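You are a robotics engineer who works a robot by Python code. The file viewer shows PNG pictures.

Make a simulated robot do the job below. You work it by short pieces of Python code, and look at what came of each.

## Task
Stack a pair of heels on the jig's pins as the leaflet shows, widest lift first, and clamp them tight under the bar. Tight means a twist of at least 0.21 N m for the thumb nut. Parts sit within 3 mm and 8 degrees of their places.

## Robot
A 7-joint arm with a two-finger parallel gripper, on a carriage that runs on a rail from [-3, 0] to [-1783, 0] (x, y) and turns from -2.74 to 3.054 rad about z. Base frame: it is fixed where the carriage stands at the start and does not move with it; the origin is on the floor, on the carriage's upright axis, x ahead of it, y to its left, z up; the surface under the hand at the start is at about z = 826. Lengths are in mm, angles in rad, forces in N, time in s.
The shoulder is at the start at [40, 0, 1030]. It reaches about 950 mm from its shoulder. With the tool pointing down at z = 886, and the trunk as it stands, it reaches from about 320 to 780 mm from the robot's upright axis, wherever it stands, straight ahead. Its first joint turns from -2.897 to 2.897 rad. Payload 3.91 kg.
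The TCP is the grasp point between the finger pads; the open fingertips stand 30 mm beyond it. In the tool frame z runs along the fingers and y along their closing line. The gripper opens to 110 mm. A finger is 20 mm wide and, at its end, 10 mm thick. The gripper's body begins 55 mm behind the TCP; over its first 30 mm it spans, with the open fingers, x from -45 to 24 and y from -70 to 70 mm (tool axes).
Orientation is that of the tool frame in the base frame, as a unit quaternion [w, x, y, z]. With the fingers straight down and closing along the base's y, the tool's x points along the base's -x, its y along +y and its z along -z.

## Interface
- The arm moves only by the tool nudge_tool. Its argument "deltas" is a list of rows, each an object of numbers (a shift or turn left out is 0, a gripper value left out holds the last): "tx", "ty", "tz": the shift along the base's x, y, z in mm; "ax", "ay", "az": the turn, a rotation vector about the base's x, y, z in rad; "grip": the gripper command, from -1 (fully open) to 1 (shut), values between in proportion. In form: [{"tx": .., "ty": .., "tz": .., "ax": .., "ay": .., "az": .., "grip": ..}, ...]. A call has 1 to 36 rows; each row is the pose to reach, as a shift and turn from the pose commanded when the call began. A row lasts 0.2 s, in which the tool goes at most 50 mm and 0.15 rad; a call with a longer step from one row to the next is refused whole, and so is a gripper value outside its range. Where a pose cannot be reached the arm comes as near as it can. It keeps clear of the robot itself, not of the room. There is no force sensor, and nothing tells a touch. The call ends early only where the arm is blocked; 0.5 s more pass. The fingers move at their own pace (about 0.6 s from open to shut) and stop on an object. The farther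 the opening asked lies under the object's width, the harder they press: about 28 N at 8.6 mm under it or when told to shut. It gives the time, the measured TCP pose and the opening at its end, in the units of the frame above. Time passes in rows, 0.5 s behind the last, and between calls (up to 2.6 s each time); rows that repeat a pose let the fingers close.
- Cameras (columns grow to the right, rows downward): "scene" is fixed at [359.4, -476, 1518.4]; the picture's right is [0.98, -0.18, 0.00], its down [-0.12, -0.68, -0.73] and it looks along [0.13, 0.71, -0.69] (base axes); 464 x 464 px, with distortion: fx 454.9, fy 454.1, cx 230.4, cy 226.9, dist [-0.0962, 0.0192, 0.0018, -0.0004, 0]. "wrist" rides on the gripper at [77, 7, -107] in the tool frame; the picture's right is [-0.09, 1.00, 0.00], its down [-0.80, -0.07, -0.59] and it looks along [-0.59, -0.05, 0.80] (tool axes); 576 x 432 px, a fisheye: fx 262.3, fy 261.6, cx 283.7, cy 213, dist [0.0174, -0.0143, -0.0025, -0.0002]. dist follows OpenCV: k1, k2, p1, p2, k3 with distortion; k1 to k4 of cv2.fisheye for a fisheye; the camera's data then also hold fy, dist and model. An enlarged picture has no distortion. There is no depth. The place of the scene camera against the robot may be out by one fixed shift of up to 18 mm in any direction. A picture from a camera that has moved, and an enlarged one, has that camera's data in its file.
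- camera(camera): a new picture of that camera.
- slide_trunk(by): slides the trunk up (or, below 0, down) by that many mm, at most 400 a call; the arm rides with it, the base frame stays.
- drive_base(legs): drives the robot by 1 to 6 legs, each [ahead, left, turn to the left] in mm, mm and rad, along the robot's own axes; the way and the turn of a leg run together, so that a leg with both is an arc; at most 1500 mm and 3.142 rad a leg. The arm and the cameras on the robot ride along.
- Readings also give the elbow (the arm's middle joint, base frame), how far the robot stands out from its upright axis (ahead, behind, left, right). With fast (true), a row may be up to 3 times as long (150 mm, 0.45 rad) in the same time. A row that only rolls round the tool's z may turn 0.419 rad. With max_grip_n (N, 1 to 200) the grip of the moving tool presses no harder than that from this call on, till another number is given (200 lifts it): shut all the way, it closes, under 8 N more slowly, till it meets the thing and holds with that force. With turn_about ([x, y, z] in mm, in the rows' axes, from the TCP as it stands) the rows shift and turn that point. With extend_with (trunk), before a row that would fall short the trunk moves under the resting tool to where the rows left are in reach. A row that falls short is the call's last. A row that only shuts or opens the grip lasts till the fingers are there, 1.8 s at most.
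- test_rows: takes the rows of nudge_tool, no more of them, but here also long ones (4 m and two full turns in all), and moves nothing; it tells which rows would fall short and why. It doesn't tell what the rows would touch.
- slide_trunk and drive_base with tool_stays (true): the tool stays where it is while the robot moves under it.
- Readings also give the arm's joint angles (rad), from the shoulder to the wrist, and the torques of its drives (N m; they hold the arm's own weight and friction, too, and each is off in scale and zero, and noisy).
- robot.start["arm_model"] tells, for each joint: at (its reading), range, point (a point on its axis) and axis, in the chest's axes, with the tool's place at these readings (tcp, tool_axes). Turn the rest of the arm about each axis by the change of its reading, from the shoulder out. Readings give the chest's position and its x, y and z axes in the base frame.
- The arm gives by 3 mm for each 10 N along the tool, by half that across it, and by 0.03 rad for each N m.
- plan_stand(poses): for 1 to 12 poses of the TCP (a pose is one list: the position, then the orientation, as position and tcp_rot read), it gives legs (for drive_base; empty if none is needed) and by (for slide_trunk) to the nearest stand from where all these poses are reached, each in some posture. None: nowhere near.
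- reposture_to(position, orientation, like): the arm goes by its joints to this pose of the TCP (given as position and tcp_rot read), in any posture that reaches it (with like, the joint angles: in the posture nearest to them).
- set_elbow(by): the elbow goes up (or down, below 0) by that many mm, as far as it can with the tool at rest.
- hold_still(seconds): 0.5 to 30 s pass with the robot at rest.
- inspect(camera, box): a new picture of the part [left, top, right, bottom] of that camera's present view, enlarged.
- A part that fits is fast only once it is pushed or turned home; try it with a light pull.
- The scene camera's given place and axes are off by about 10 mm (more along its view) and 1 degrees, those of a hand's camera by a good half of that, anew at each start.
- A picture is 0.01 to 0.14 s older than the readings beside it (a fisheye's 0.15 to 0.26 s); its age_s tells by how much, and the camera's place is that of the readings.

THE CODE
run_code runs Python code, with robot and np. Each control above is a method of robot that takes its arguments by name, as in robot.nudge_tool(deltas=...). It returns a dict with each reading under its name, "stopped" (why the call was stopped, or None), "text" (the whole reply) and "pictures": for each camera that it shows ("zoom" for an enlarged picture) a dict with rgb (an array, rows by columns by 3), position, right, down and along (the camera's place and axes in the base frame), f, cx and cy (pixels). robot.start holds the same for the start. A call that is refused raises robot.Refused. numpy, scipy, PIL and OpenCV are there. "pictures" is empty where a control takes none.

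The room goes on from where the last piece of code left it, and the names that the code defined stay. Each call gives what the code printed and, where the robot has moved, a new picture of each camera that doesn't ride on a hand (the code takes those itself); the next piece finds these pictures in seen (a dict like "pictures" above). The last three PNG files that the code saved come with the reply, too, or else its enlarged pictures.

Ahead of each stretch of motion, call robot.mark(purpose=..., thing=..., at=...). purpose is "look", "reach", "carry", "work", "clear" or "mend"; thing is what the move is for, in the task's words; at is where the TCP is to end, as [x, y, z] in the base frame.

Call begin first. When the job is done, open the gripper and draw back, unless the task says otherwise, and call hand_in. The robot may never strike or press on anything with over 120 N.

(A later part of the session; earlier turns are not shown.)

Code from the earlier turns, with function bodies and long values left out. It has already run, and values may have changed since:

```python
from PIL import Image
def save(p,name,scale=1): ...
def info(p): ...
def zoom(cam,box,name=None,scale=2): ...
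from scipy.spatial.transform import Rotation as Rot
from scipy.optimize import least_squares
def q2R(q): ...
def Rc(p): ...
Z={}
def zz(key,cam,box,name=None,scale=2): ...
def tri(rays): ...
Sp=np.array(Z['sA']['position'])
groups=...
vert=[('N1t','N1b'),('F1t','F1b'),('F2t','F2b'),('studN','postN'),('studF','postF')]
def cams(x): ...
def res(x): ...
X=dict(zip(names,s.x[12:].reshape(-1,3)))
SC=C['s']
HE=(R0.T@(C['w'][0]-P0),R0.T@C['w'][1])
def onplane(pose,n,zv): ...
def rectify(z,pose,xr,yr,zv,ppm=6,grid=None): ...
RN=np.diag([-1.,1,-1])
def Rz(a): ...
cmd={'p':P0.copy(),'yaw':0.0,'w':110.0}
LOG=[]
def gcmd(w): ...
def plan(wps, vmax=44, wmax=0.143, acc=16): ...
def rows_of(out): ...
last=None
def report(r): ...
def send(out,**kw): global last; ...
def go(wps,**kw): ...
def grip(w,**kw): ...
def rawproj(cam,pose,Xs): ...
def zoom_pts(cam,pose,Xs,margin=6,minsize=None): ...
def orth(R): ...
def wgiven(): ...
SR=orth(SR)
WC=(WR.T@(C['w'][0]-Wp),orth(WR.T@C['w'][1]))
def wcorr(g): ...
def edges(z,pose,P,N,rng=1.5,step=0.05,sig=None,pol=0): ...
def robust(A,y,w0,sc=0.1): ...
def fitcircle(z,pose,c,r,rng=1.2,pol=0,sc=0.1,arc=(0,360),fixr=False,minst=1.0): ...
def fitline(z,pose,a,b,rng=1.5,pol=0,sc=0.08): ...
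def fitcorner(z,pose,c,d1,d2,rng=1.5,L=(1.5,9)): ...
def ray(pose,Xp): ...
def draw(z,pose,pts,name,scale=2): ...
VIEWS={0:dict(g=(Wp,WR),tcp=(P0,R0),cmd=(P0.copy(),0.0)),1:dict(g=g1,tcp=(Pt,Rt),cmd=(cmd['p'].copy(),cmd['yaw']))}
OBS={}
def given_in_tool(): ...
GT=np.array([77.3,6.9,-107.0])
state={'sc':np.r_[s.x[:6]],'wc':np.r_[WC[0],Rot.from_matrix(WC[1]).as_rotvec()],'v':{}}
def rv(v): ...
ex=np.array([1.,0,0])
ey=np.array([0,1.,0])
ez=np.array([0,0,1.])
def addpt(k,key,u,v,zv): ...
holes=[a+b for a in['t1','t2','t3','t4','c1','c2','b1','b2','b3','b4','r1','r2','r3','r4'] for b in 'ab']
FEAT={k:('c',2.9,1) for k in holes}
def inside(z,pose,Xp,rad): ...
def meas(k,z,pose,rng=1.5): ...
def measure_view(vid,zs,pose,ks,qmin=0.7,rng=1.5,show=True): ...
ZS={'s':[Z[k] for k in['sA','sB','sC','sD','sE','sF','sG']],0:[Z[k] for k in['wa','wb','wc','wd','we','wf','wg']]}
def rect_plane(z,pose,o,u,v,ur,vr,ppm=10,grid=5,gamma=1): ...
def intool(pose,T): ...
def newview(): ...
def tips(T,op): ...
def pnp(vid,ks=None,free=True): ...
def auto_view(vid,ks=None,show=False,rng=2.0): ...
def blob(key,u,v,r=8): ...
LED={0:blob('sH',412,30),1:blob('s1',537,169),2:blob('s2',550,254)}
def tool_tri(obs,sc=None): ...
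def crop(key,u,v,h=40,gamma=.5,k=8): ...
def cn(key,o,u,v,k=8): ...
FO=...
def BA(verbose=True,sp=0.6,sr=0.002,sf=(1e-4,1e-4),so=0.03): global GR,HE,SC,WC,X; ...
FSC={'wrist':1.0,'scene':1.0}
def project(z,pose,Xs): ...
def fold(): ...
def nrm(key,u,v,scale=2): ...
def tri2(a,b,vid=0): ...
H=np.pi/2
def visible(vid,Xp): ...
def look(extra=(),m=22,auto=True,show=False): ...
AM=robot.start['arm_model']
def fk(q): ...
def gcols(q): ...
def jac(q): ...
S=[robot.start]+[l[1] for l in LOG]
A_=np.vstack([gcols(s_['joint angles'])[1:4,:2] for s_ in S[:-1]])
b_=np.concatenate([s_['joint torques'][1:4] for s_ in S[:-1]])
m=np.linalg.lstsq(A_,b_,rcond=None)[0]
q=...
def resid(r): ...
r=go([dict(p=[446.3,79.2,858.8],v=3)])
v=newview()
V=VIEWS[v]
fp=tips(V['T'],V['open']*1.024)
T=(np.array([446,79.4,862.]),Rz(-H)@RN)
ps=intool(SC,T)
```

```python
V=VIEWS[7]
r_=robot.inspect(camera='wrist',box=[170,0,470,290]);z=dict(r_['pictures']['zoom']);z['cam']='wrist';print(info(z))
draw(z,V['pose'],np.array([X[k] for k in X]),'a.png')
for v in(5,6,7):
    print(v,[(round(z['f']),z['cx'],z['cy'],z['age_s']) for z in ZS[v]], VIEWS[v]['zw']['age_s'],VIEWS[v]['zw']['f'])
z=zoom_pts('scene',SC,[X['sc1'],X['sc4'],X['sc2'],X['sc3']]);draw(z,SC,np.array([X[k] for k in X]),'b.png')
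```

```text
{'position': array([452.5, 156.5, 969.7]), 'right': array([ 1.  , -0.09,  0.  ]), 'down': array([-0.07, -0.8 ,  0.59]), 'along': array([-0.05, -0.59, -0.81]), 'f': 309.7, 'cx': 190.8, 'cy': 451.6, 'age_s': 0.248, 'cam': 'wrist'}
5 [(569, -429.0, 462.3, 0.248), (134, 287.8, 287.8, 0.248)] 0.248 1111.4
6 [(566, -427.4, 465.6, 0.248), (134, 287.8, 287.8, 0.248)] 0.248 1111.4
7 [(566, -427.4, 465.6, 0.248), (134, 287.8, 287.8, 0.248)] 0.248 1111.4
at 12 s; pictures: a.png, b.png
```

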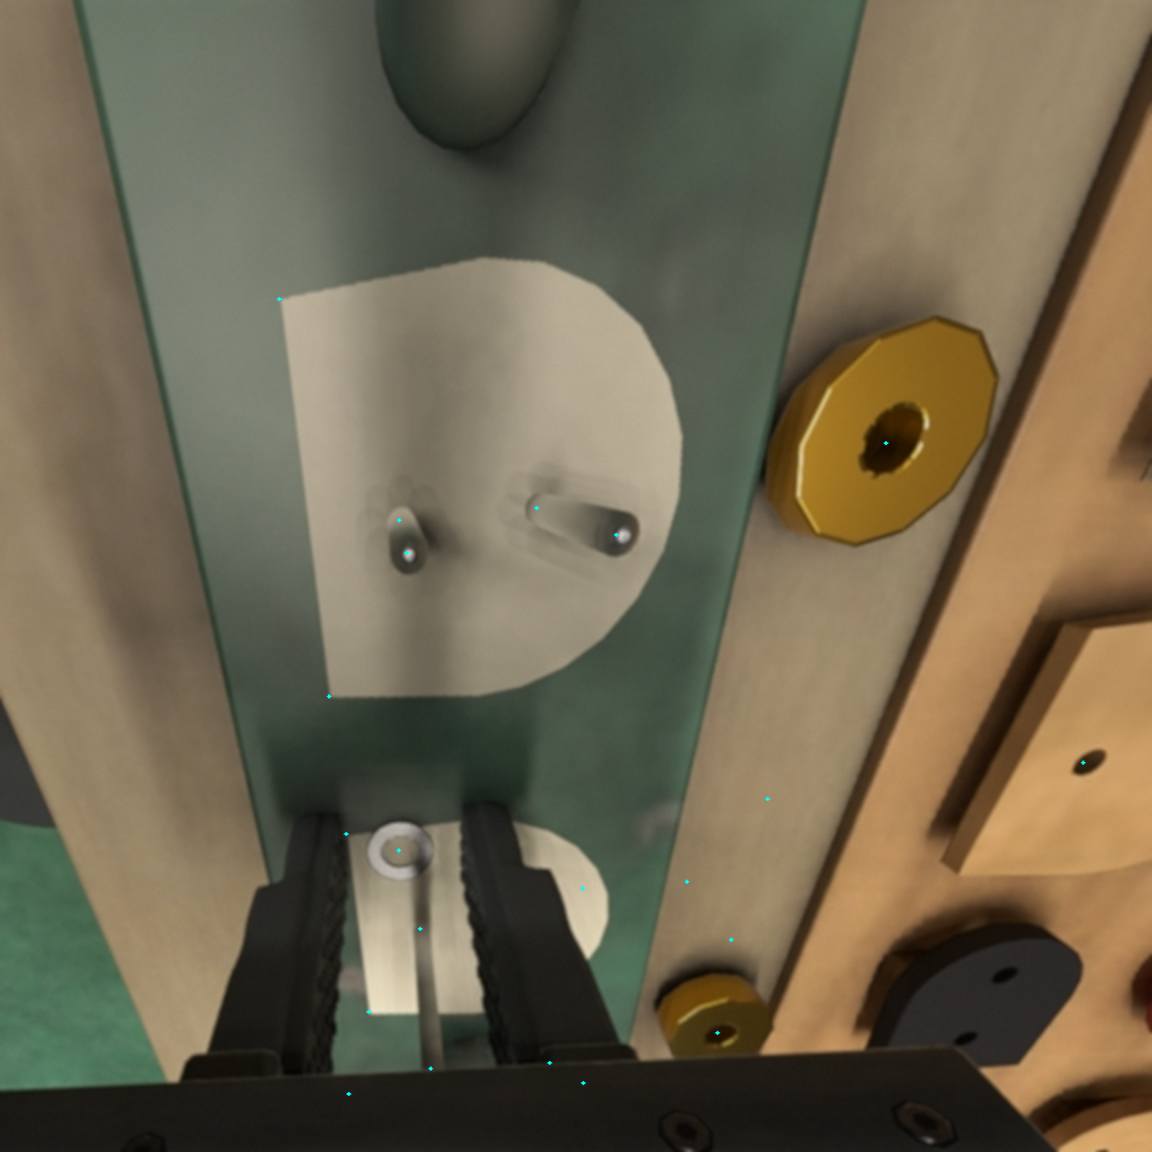

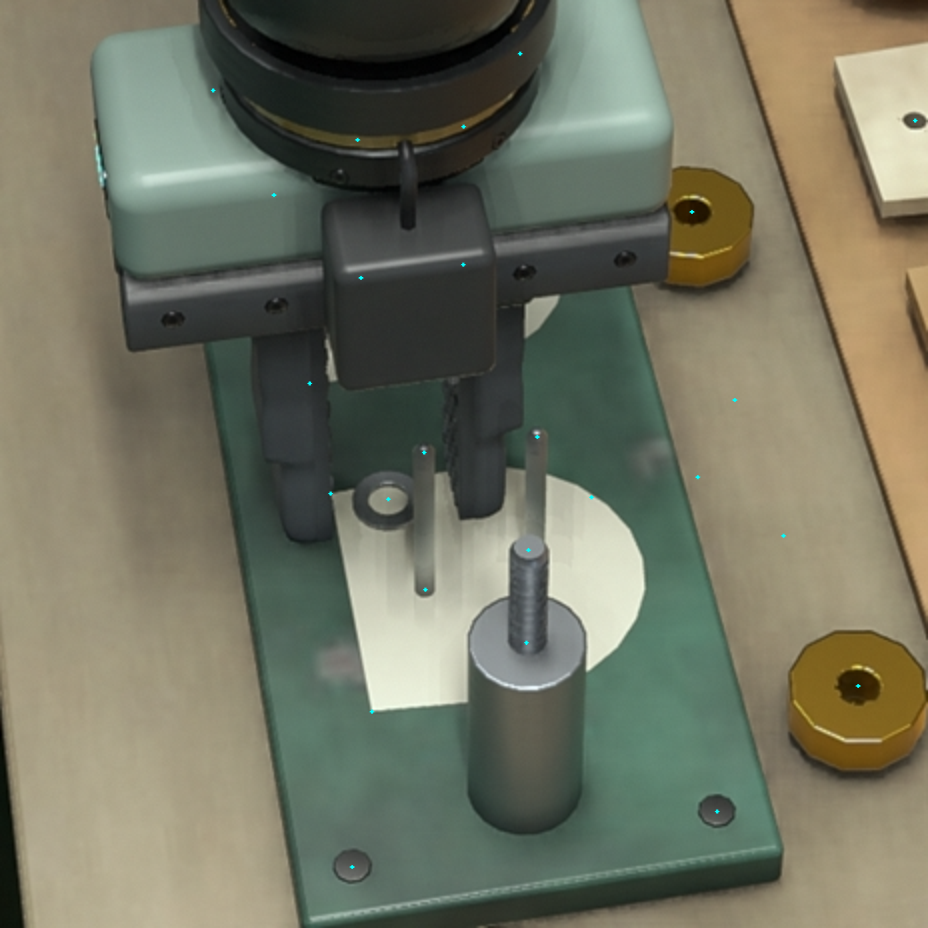

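```python
def pnp(vid,ks=None,sp=2.0,sr=0.01):
    V=VIEWS[vid];ok=[o for o in OBS if o[0]==vid and (ks is None or o[1] in ks)]
    if len(ok)<2: return None
    P=np.array([X[o[1]] for o in ok]);n=np.array([OBS[o][0] for o in ok]);sg=np.array([OBS[o][1] for o in ok])
    Tp=(V['tcp'][0]+V['g'][0]-V['tcp'][1]@GT)/2;TR=Rot.from_matrix([V['tcp'][1],V['g'][1]@GR.T]).mean().as_matrix()
    def f(x):
        R=rv(x[3:])@TR;cp=Tp+x[:3]+R@HE[0];p=(P-cp)@(R@HE[1]);e=(p[:,:2]/p[:,2:]-n)*(p[:,2]**2/np.linalg.norm(p,axis=1)/sg)[:,None]
        return np.r_[(e/(1+(e/2)**2)**.35).ravel(),x[:3]/sp,x[3:]/sr]
    s=least_squares(f,np.zeros(6),x_scale=[1,1,1,.005,.005,.005]);R=rv(s.x[3:])@TR;V['T']=(Tp+s.x[:3],R);V['pose']=(V['T'][0]+R@HE[0],R@HE[1]);state['v'][vid]=np.r_[V['T'][0]-V['tcp'][0],Rot.from_matrix(R@V['tcp'][1].T).as_rotvec()]
    V['sd']=np.sqrt(np.diag(np.linalg.inv(s.jac.T@s.jac)));V['n']=len(ok);V['rms']=np.sqrt(np.mean(s.fun[:-6]**2));return s
def auto_view(vid,ks=None,show=False,rng=2.2):
    V=VIEWS[vid];ks=[k for k in (ks or FEAT) if k in FEAT and visible(vid,X[k])];zs=[]
    for o in [o for o in OBS if o[0]==vid]: del OBS[o]
    for k in ks:
        if not any(inside(z,V['pose'],X[k],13) for z in zs):
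            z=zoom_pts('wrist',V['pose'],X[k]+13*np.array([ex,ey,-ex,-ey]),3)
            if z is not None: zs.append(z)
    ZS[vid]=zs
    measure_view(vid,zs,V['pose'],ks,rng=rng,show=False);pnp(vid)
    for it in range(2):
        for o in [o for o in OBS if o[0]==vid]: del OBS[o]
        measure_view(vid,zs,V['pose'],ks,rng=1.3 if it==0 else .8,show=show and it,qmin=.75);pnp(vid)
    print('view',vid,'n',V.get('n'),'rms',round(V.get('rms',0),2),'T',V['T'][0],'T-cmd',V['T'][0]-V['cmd'][0],'mrad',Rot.from_matrix(V['T'][1]@(Rz(V['cmd'][1])@RN).T).as_rotvec()*1000,'sd',V.get('sd',np.zeros(6))[:3],'T-cam',V['T'][0]+V['T'][1]@GT-V['g'][0])
for v in (5,6):
    for o in [o for o in OBS if o[0]==v]: del OBS[o]
auto_view(7,show=True);print([(round(z['f']),z['cx'],z['cy']) for z in ZS[7]])
save(VIEWS[7]['zw'],'a.png',1)
```

```text
7 t1a -0.06,0.03 r2.84 q1.0 | t1b 0.02,0.03 r2.85 q1.0 | r2a 0.02,-0.04 r2.76 q1.0 | washA -0.07,-0.09 r7.74 q0.9 | padN_n -0.03,0.04 r0.00 q1.0 | padN_f 0.09,-0.19 r0.00 q1.0 | padF_n 0.00,0.08 r0.00 q1.0
view 7 n 7 rms 0.66 T [445.47  79.49 859.78] T-cmd [-0.83  0.29  0.98] mrad [ 4.03 -4.71  1.8 ] sd [0.06 0.1  0.13] T-cam [-0.78 -0.13 -2.57]
[(558, -427.6, 457.1), (1519, 243.4, 428.0), (1490, 322.6, 22.8), (1349, 414.8, 768.0), (922, 449.8, 1016.9)]
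at 12 s; pictures: a.png
```

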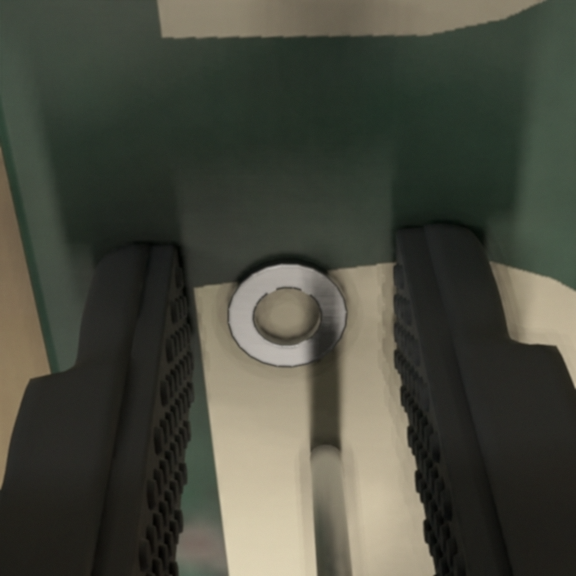

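```python
state['e'][:2]=[1/FSC['wrist']-1,1/FSC['scene']-1];fold();print(FSC)
_proj=project
def project(z,pose,Xs):
    if 'dist' in z: return rawproj('wrist' if z['model']=='fisheye' else 'scene',pose,Xs)
    return _proj(z,pose,Xs)
for v in(1,2,4,5): VIEWS[v]['lag']=True
# view 3 from its raw picture
V=VIEWS[3];V['pose']=VIEWS[2]['pose'];raw=dict(V['raw']);raw['cam']='wrist'
for it in range(3):
    for k in['padN_n','padN_f','padF_n','padF_f','sc1','sc2','sc3','sc4','washA','b4a','b4b','r1a','r1b']:
        p,q,r_=meas(k,raw,V['pose'],2.2 if it==0 else 1.2)
        if q>.6: OBS[(3,k)]=(ray(V['pose'],p),0.25)
        else: OBS.pop((3,k),None)
    pnp(3)
print('view3',V['T'][0],V['n'],V['rms'],'view2',VIEWS[2]['T'][0])
# finger corners of view 7 (wrist and scene)
Z['w7']=VIEWS[7]['zw'];Z['s7']=VIEWS[7]['zs']
Image.fromarray(np.vstack([np.hstack([crop('w7',352,491),crop('w7',793,458)]),np.hstack([crop('s7',385,506),crop('s7',560,479)])])).save('a.png')
print([(l[1]['opening'],l[0]['w']) for l in LOG])
```

```text
{'wrist': np.float64(1.0), 'scene': np.float64(1.0)}
view3 [507.31  68.32 861.13] 12 0.2585052506538403 view2 [506.21  68.28 863.62]
[(58.8, 58.0), (54.0, 54.0), (40.7, 32.0), (40.7, 32.0), (52.1, 52.0), (26.3, 26.0), (26.3, 26.0)]
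at 12 s; pictures: a.png
```

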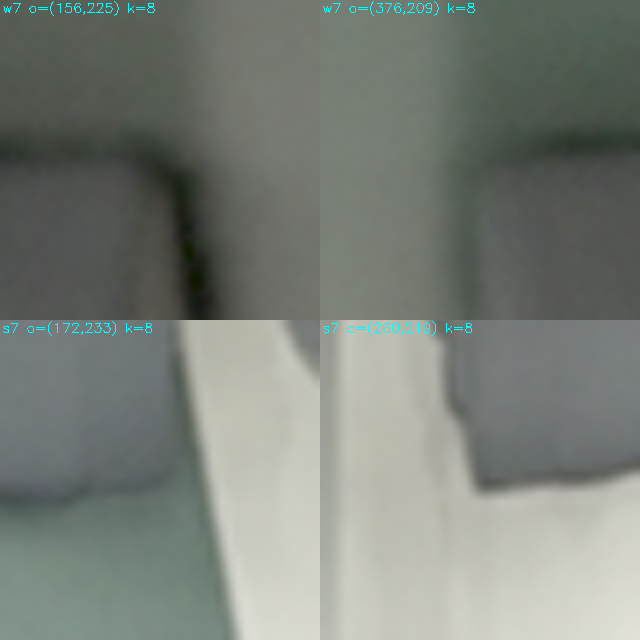

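```python
VIEWS[7]['open']=26.1;VIEWS[1]['open']=58.8
FO+=[('w',7,cn('w7',(156,225),168,160),1,-1),('w',7,cn('w7',(376,209),157,166),1,1),('s',7,cn('s7',(172,233),173,166),-1,-1),('s',7,cn('s7',(260,219),158,170),-1,1)]
CONTACT=[(7,'padN_f',0.0)]
state['lag']={}
def BA(verbose=True,sp=0.7,sr=0.002,sf=(1e-4,1e-4),so=0.01):
    global SC,WC,X,HE,GR,COFF
    GR=given_in_tool()[1]
    vn=[k for k in VIEWS if sum(o[0]==k for o in OBS)>=4];ok=[o for o in OBS if o[0]=='s' or o[0] in vn]
    pn=[k for k in X if any(o[1]==k for o in ok)];pi={k:i for i,k in enumerate(pn)};vi={k:i for i,k in enumerate(vn)};vi['s']=len(vn)
    ov=np.array([vi[o[0]] for o in ok]);op=np.array([pi[o[1]] for o in ok]);on=np.array([OBS[o][0] for o in ok]);os_=np.array([OBS[o][1] for o in ok])
    gp=np.array([VIEWS[k]['g'][0] for k in vn]);gR=np.array([VIEWS[k]['g'][1] for k in vn]);tp=np.array([VIEWS[k]['tcp'][0] for k in vn]);tR=np.array([VIEWS[k]['tcp'][1] for k in vn])
    nv=len(vn);G=[[pi[k] for k in l if k in pi] for l in groups.values()];G=[g for g in G if len(g)>1];Vt=np.array([(pi[a],pi[b]) for a,b in vert if a in pi and b in pi]);X0=np.array([X[k] for k in pn])
    ln=[k for k in vn if VIEWS[k].get('lag')];li=[vi[k] for k in ln];nl=len(ln);o1=21+6*nv;o2=o1+6*nl
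    def unpack(x):
        sc=(Sp+x[:3],rv(x[3:6])@SR);wc=(x[6:9],rv(x[9:12]));d=x[21:o1].reshape(-1,6)
        Tp=tp+d[:,:3];TR=Rot.from_rotvec(d[:,3:]).as_matrix()@tR;L=np.zeros((nv,6));L[li]=x[o1:o2].reshape(-1,6)
        he=(GT+GR@wc[0],GR@wc[1]);return sc,wc,d,Tp,TR,he,x[o2:].reshape(-1,3),L
    def f(x,parts=False):
        sc,wc,d,Tp,TR,he,Pn,L=unpack(x);E=x[12:21];fw=1+E[0];fs=1+E[1];TL=Rot.from_rotvec(L[:,3:]).as_matrix()@TR
        cp=np.vstack([Tp+L[:,:3]+TL@he[0],sc[0]]);cR=np.concatenate([TL@he[1],sc[1][None]])
        p=np.einsum('nji,nj->ni',cR[ov],Pn[op]-cp[ov]);dist=np.linalg.norm(p,axis=1)
        e=(p[:,:2]/p[:,2:]*np.where(ov==nv,fs,fw)[:,None]-on)*(p[:,2]**2/dist/os_)[:,None];e=e/(1+(e/2.5)**2)**.25
        r=[e.ravel()]
        for g in G: r.append((Pn[g,2]-Pn[g,2].mean())/0.1)
        r.append(((Pn[Vt[:,0]]-Pn[Vt[:,1]])[:,:2]/0.1).ravel());r.append((Pn-X0).ravel()/30)
        r.append((d[:,:3]/sp).ravel());r.append((d[:,3:]/sr).ravel());r.append(((L[li]-[0,0,2,0,0,0])/[1,1,3,.002,.002,.002]).ravel())
        r.append(((Tp+TR@GT-gp)/sp).ravel());r.append((Rot.from_matrix(TR@GR@gR.transpose(0,2,1)).as_rotvec()/sr).ravel())
        if 2 in vi and 3 in vi: r.append((Tp[vi[2]]-Tp[vi[3]])/0.3)
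        fr=[]
        for c,v,n,sx,sy in FO:
            pt=np.array([sx*E[3],sy*(VIEWS[v]['open']/2*(1+E[2])+E[4]),E[5]])
            if c=='w': q=he[1].T@(pt-he[0]);fr.append((q[:2]/q[2]*fw-n)*q[2]/0.25)
            else: q=sc[1].T@(Tp[vi[v]]+TR[vi[v]]@pt-sc[0]);fr.append((q[:2]/q[2]*fs-n)*q[2]/0.25)
        for v,n in LED.items(): q=sc[1].T@(Tp[vi[v]]+TR[vi[v]]@E[6:9]-sc[0]);fr.append((q[:2]/q[2]*fs-n)*q[2]/0.15)
        for v,k,dz in CONTACT: fr.append([(Tp[vi[v],2]-30-Pn[pi[k],2]-dz)/0.3,0])
        if parts: return np.array(fr)
        r+=fr+[x[:3]/15,x[3:6]/0.017,x[6:9]/np.array([5,5,8]),x[9:12]/0.01,(E-[0,0,0,9.7,0.5,29.6,5,-65,-90])/[sf[0],sf[1],so,.7,1,.4,20,10,20]]
        return np.concatenate(r)
    x0=np.r_[state['sc'],state['wc'],state['e'],np.ravel([state['v'].get(k,np.zeros(6)) for k in vn]),np.ravel([state['lag'].get(k,np.zeros(6)) for k in ln]),X0.ravel()]
    s=least_squares(f,x0,x_scale=np.r_[[1,1,1,.002,.002,.002]*2,[.002,.002,.01,1,1,1,1,1,1],[1,1,1,.002,.002,.002]*(nv+nl),np.ones(3*len(pn))],max_nfev=25)
    sc,wc,d,Tp,TR,he,Pn,L=unpack(s.x);SC=sc;WC=wc;HE=he;state['sc']=s.x[:6];state['wc']=s.x[6:12];state['e']=s.x[12:21]
    for i,k in enumerate(vn):
        state['v'][k]=d[i];state['lag'][k]=L[i];VIEWS[k]['T']=(Tp[i],TR[i]);TL=rv(L[i,3:])@TR[i];VIEWS[k]['pose']=(Tp[i]+L[i,:3]+TL@he[0],TL@he[1])
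    for k in pn: X[k]=Pn[pi[k]].copy()
    if verbose:
        sd=np.sqrt(np.diag(np.linalg.pinv(s.jac.T@s.jac)))
        print('cost',round(s.cost,1),len(s.fun),'scene',s.x[:3],s.x[3:6]*57.3,'wrist',s.x[6:9],s.x[9:12]*57.3,'HE',he[0],'sd',sd[6:9],sd[o2:][:3])
        print(' fw,fs,ko %',s.x[12:15]*100,sd[12:15]*100,'corner',s.x[15:18],'LED',s.x[18:21],'jig',X['padN_n'],'holes',np.mean([np.linalg.norm(X[h]-X[h[:2]+'b']) for h in holes[::2]]))
        e=np.linalg.norm(s.fun[:2*len(ok)].reshape(-1,2),axis=1);print(' big',[(ok[i],float(round(e[i],1))) for i in np.argsort(-e)[:6]],'rms',round(e.std(),2))
        print(' fingers',f(s.x,True).ravel())
        for k in vn[-8:]:
            v=VIEWS[k];print(' ',k,'T-cmd',v['T'][0]-v['cmd'][0],Rot.from_matrix(v['T'][1]@(Rz(v['cmd'][1])@RN).T).as_rotvec()*1000,'T-read',state['v'][k][:3],'T-cam',v['T'][0]+v['T'][1]@GT-v['g'][0],'lag',state['lag'][k][:3])
BA(sf=(.005,.005));BA()
for k in['padN_n','t1a','brd1','kB1','washA','nutN','N1t','N2t','studN','studF']: print(k,X[k])
save(Z['w7'],'a.png',1)
```

```text
cost 61.1 830 scene [5.99 3.48 1.62] [-0.08 -1.31 -0.93] wrist [-4.87 -3.46  9.43] [ 0.52  0.06 -0.48] HE [ 74.92   1.8  -97.36] sd [0.2  0.22 0.39] [0.3  0.29 0.39]
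 fw,fs,ko % [ 0.   -0.19 -0.26] [0.09 0.25 0.44] corner [ 9.59  0.9  29.7 ] LED [  6.79 -56.95 -87.83] jig [433.47  24.12 832.3 ] holes 23.924188142679224
 big [((0, 'barc1'), 1.7), ((0, 't4b'), 1.6), ((2, 'washA'), 1.6), ((1, 'postN'), 1.6), ((7, 'padN_f'), 1.4), (('s', 'barc1'), 1.3)] rms 0.35
 fingers [-0.7   0.31  0.97 -0.29 -0.12 -0.35 -0.35  0.77  0.14 -0.81  0.23 -0.4  -0.95  0.36  0.76  0.68  0.05  0.02 -0.21 -1.28 -0.38 -0.28  0.38 -0.37  0.31 -0.77
 -0.06  0.16 -0.01  0.02  0.49 -0.53 -1.13  1.26  0.09 -0.09 -0.01  0.2  -0.07 -0.1  -0.24  0.  ]
  0 T-cmd [-0.46  0.06  0.3 ] [-1.48  0.99 -0.27] T-read [-0.46  0.06  0.3 ] T-cam [ 0.95  0.04 -0.14] lag [0. 0. 0.]
  1 T-cmd [-1.46  0.04 -0.87] [-2.81  0.71  1.59] T-read [-0.56 -0.16  0.03] T-cam [-0.09  0.31 -0.03] lag [0.14 0.18 3.02]
  2 T-cmd [-1.61 -0.43  0.03] [-3.52  1.7  -1.42] T-read [-0.41  0.17  0.43] T-cam [ 0.24 -0.48 -0.15] lag [-0.87  0.21  2.55]
  3 T-cmd [-1.45 -0.26  0.3 ] [ 0.1  -0.27 -1.15] T-read [-0.15  0.44  0.6 ] T-cam [ 0.28 -0.62 -0.02] lag [0. 0. 0.]
  4 T-cmd [-0.78  0.69  0.43] [ 0.41 -1.5  -1.83] T-read [-0.58 -0.91 -0.37] T-cam [0.46 0.78 0.36] lag [-0.23 -0.25  1.87]
  7 T-cmd [-0.19  0.84  3.49] [ 4.81 -2.38  0.65] T-read [ 0.11  0.04 -1.01] T-cam [ 0.2   0.33 -0.03] lag [0. 0. 0.]
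cost 61.4 830 scene [5.85 2.34 2.79] [-0.09 -1.3  -0.93] wrist [-4.84 -3.46  9.44] [ 0.52  0.05 -0.48] HE [ 74.91   1.83 -97.35] sd [0.2  0.22 0.38] [0.29 0.29 0.39]
 fw,fs,ko % [ 0.   -0.   -0.27] [0.01 0.01 0.44] corner [ 9.59  0.9  29.7 ] LED [  6.84 -57.18 -88.07] jig [433.46  24.08 832.31] holes 23.916053355553892
 big [((0, 'barc1'), 1.7), ((0, 't4b'), 1.6), ((2, 'washA'), 1.6), ((1, 'postN'), 1.6), ((7, 'padN_f'), 1.4), (('s', 'barc1'), 1.3)] rms 0.35
 fingers [-0.7   0.28  0.98 -0.3  -0.09 -0.35 -0.33  0.8   0.14 -0.83  0.23 -0.4  -0.95  0.34  0.76  0.68  0.05  0.02 -0.21 -1.26 -0.3  -0.21  0.38 -0.39  0.29 -0.79
 -0.06  0.14 -0.01  0.01  0.49 -0.56 -1.14  1.22  0.09 -0.09 -0.02  0.2  -0.07 -0.1  -0.23  0.  ]
  0 T-cmd [-0.43  0.14  0.27] [-1.68  1.08 -0.29] T-read [-0.43  0.14  0.27] T-cam [ 0.99  0.15 -0.16] lag [0. 0. 0.]
  1 T-cmd [-1.46  0.03 -0.89] [-2.82  0.74  1.6 ] T-read [-0.56 -0.17  0.01] T-cam [-0.08  0.3  -0.04] lag [0.13 0.17 3.05]
  2 T-cmd [-1.62 -0.45  0.05] [-3.51  1.72 -1.41] T-read [-0.42  0.15  0.45] T-cam [ 0.23 -0.51 -0.13] lag [-0.87  0.2   2.56]
  3 T-cmd [-1.47 -0.29  0.32] [ 0.13 -0.27 -1.11] T-read [-0.17  0.41  0.62] T-cam [ 0.27 -0.66  0.  ] lag [0. 0. 0.]
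  4 T-cmd [-0.78  0.69  0.43] [ 0.33 -1.54 -1.81] T-read [-0.58 -0.91 -0.37] T-cam [0.46 0.78 0.36] lag [-0.24 -0.26  1.87]
  7 T-cmd [-0.2   0.81  3.5 ] [ 4.74 -2.5   0.67] T-read [ 0.1   0.01 -1.  ] T-cam [ 0.18  0.31 -0.02] lag [0. 0. 0.]
padN_n [433.46  24.08 832.31]
t1a [587.32  92.72 840.09]
brd1 [ 556.26 -164.26  824.66]
kB1 [477.22 -76.01 826.73]
washA [445.72  78.63 833.55]
nutN [535.03  10.43 834.92]
N1t [449.83  53.68 878.26]
N2t [473.78  53.64 878.26]
studN [461.44  -0.26 910.46]
studF [461.94 199.25 910.45]
at 12 s; pictures: a.png
```

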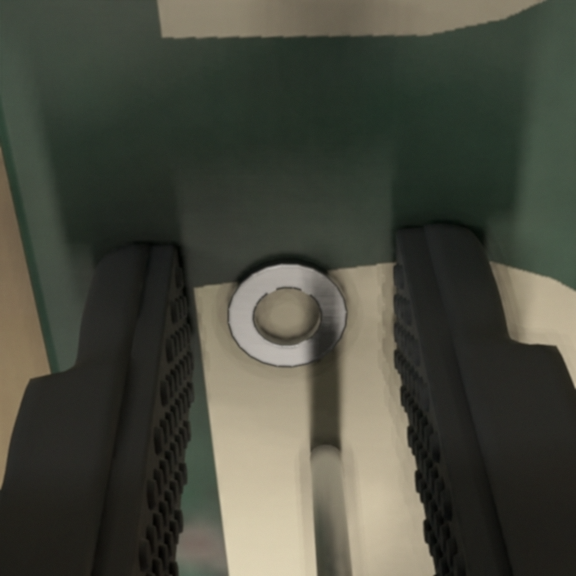

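```python
def settle(out,n=2):
    # let the last millimetre take two more rows, so that the hand camera's picture is of the final pose
    return np.vstack([out]+[out[-1]]*n)
def go(wps,rest=0,**kw):
    pk={k:kw.pop(k) for k in('vmax','wmax','acc') if k in kw}
    out=plan(wps,**pk)
    return send(settle(out,rest) if rest else out,**kw)
robot.mark(purpose='reach',thing='washer lying on the near pad',at=[446.3,78.6,861.2])
r=send([[446.3,78.6,861.0,-H,22],[446.3,78.6,861.2,-H,14],[446.3,78.6,861.2,-H,9.5],[446.3,78.6,861.2,-H,9.5]]);print(resid(r))
v=look([X['washA']],auto=False)
```

```text
t 12.8 cmd [446.3  78.6 861.2] -1.571 | err [ 1.  -1.5  0.3] mrad [-1.4 -1.4 -0. ] open 14.2 stop None
   q [-0.529, 0.475, -0.394, 2.159, 0.332, 0.564, 1.463] tq [0.22, -13.91, -0.96, -5.96, 0.01, 0.05, 0.09] chest [0.2, 0.4, 1029.8]
[ 0.22  0.28  0.76 -0.57  0.01  0.05  0.09]
at 13 s; pictures: scene, b.png, a.png
```

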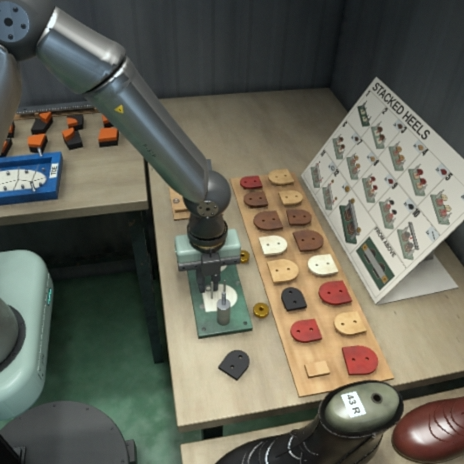

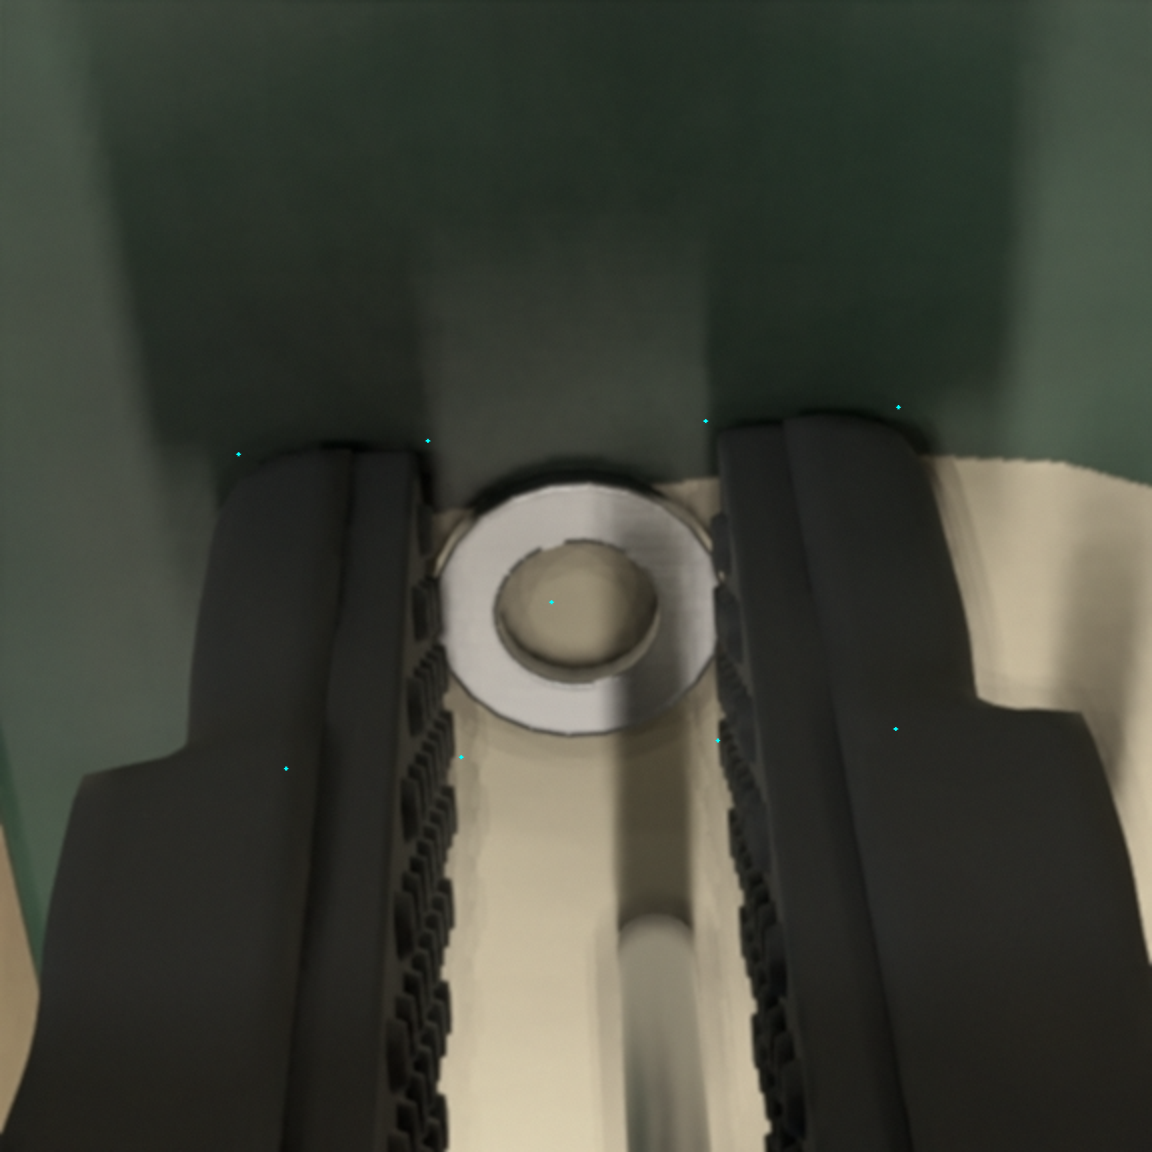

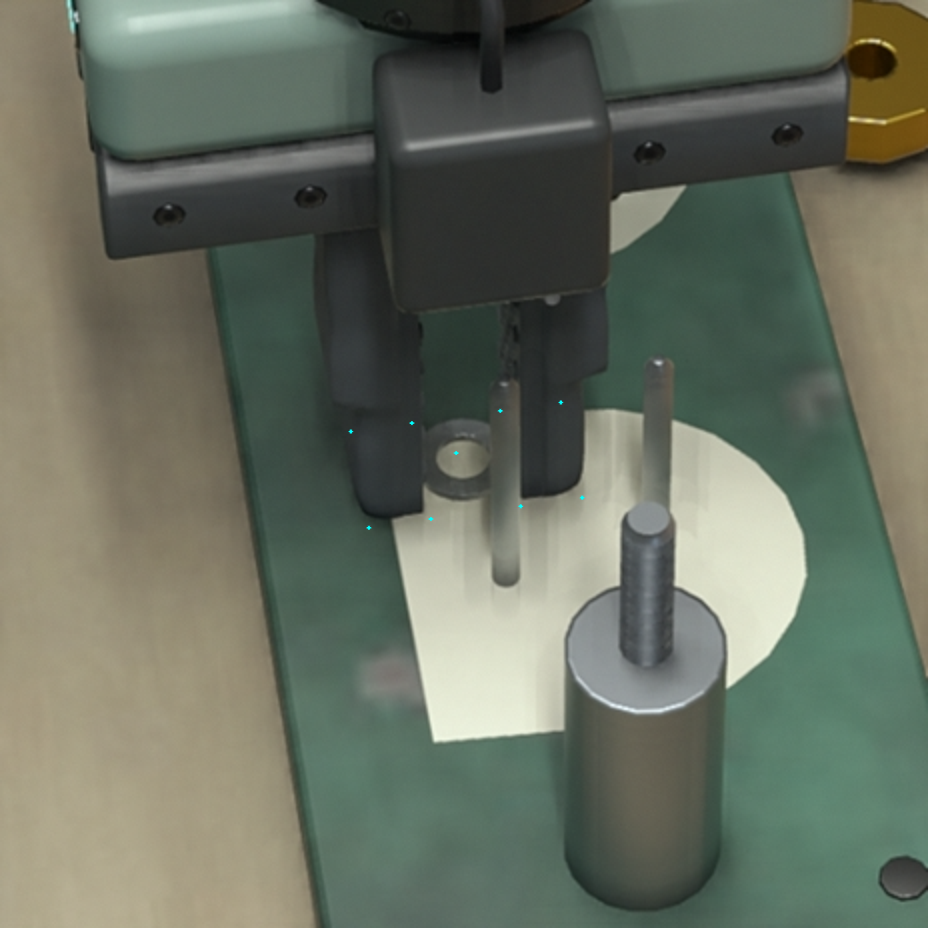

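```python
robot.mark(purpose='carry',thing='washer, off the pad onto the table',at=[528,-50,850.8])
r=go([dict(p=[446.3,78.6,930],r=22,v=24),dict(p=[520,50,930],r=30,v=36),dict(p=[528,-50,905],r=30,v=36),dict(p=[528,-50,860],v=18),dict(p=[528,-50,850.8],v=5)],rest=1);print(resid(r))
FEAT.pop('washA')
v=look(show=True);save(VIEWS[v]['raw'],'c.png',2)
```

```text
t 15.8 cmd [528.  -50.  850.8] -1.571 | err [ 0.7 -0.6  1.5] mrad [-1.4 -1.4 -0. ] open 14.2 stop None
   q [-0.213, 0.634, -0.398, 1.904, 0.374, 0.677, 1.159] tq [0.9, -17.07, -1.13, -6.45, 0.08, -0.05, 0.01] chest [0.2, 0.4, 1029.8]
[ 0.9   0.04  1.31 -0.42  0.08 -0.05  0.01]
9 t4a 0.01,0.04 r2.81 q1.0 | t4b -0.01,0.02 r2.82 q1.0 | r3a(X) 0.00,0.00 r2.90 q0.0 | r3b(X) -0.34,0.35 r2.71 q0.6 | r4a -0.01,0.04 r2.90 q1.0 | r4b -0.02,-0.06 r2.90 q1.0 | sc1(X) 0.29,-0.96 r3.95 q0.2 | sc2 -0.03,-0.18 r3.71 q0.9 | padN_n 0.06,0.04 r0.00 q1.0
view 9 n 6 rms 0.44 T [527.24 -50.04 854.98] T-cmd [-0.76 -0.04  4.18] mrad [ 3.03  0.73 -1.35] sd [0.08 0.15 0.2 ] T-cam [-0.48 -0.07  3.91]
at 16 s; pictures: scene, b.png, a.png, c.png
```

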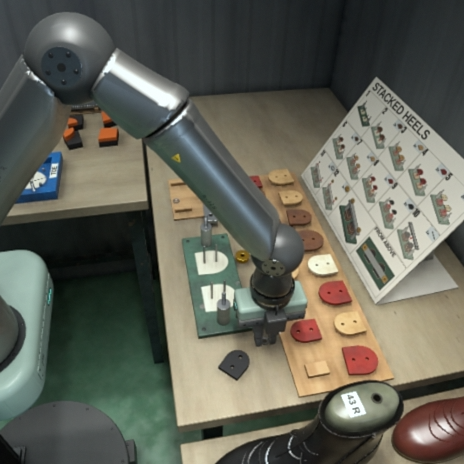

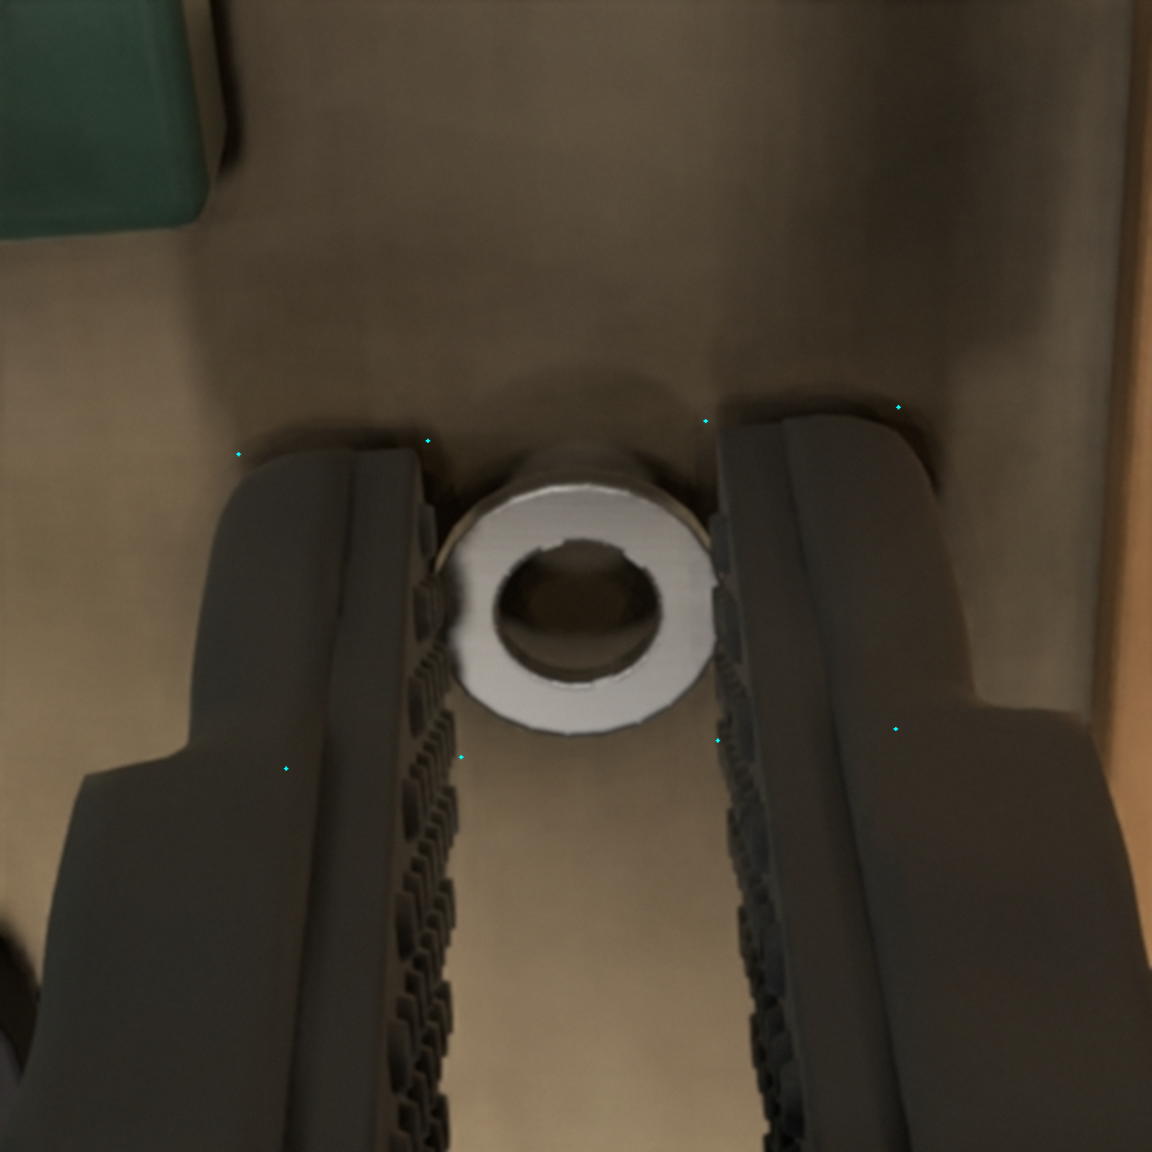

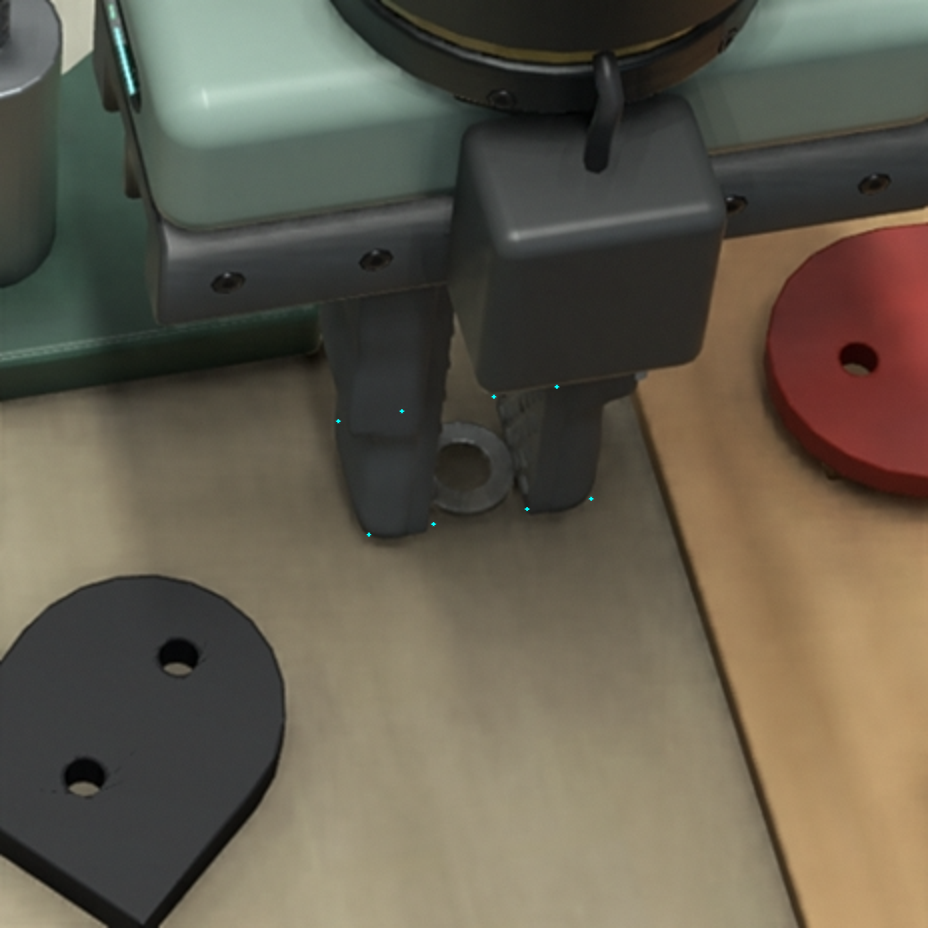

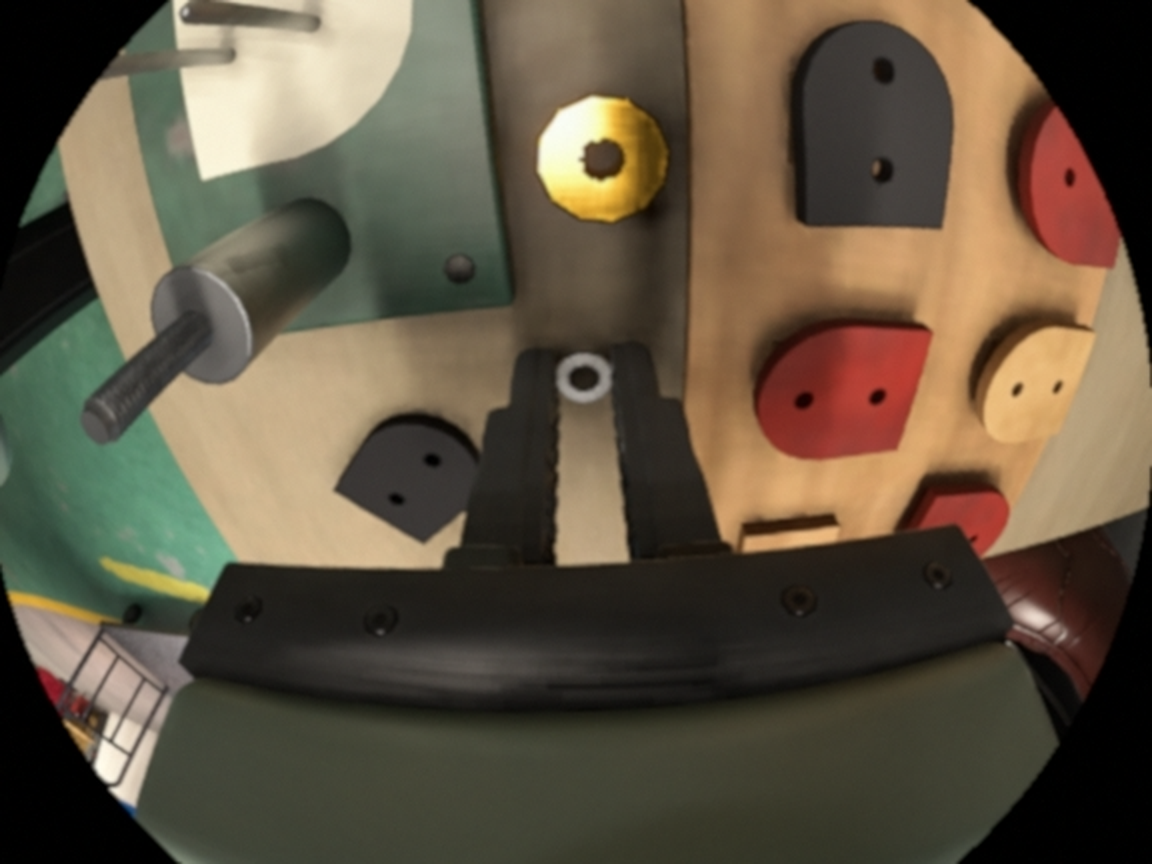

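```python
VIEWS[9]['lag']=True
def rest(s=0.5):
    global last
    r=robot.hold_still(seconds=s);last=r;return r
r=rest();report(r);print(resid(r))
v=look(show=True)
```

```text
t 16.3 cmd [528.  -50.  850.8] -1.571 | err [ 0.7 -0.5  1.6] mrad [-1.4 -1.4 -0. ] open 14.2 stop None
   q [-0.213, 0.634, -0.398, 1.904, 0.374, 0.677, 1.161] tq [0.32, -17.89, -1.87, -6.95, 0.02, 0.03, 0.08] chest [0.2, 0.4, 1029.8]
[ 0.32 -0.78  0.57 -0.92  0.02  0.03  0.08]
10 t4a 0.02,0.04 r2.82 q1.0 | t4b -0.03,0.03 r2.82 q1.0 | r3a(X) -1.59,0.84 r2.79 q0.0 | r3b(X) -0.03,0.10 r2.70 q0.7 | r4a -0.01,0.03 r2.91 q1.0 | r4b -0.03,-0.05 r2.91 q1.0 | sc1(X) 0.41,-0.48 r4.01 q0.1 | sc2 -0.03,-0.20 r3.72 q0.9 | padN_n 0.05,0.06 r0.00 q1.0
view 10 n 6 rms 0.48 T [526.99 -50.07 852.27] T-cmd [-1.01 -0.07  1.47] mrad [ 0.72  1.25 -0.96] sd [0.09 0.14 0.2 ] T-cam [-0.7   0.05  0.92]
at 16 s; pictures: scene, b.png, a.png
```

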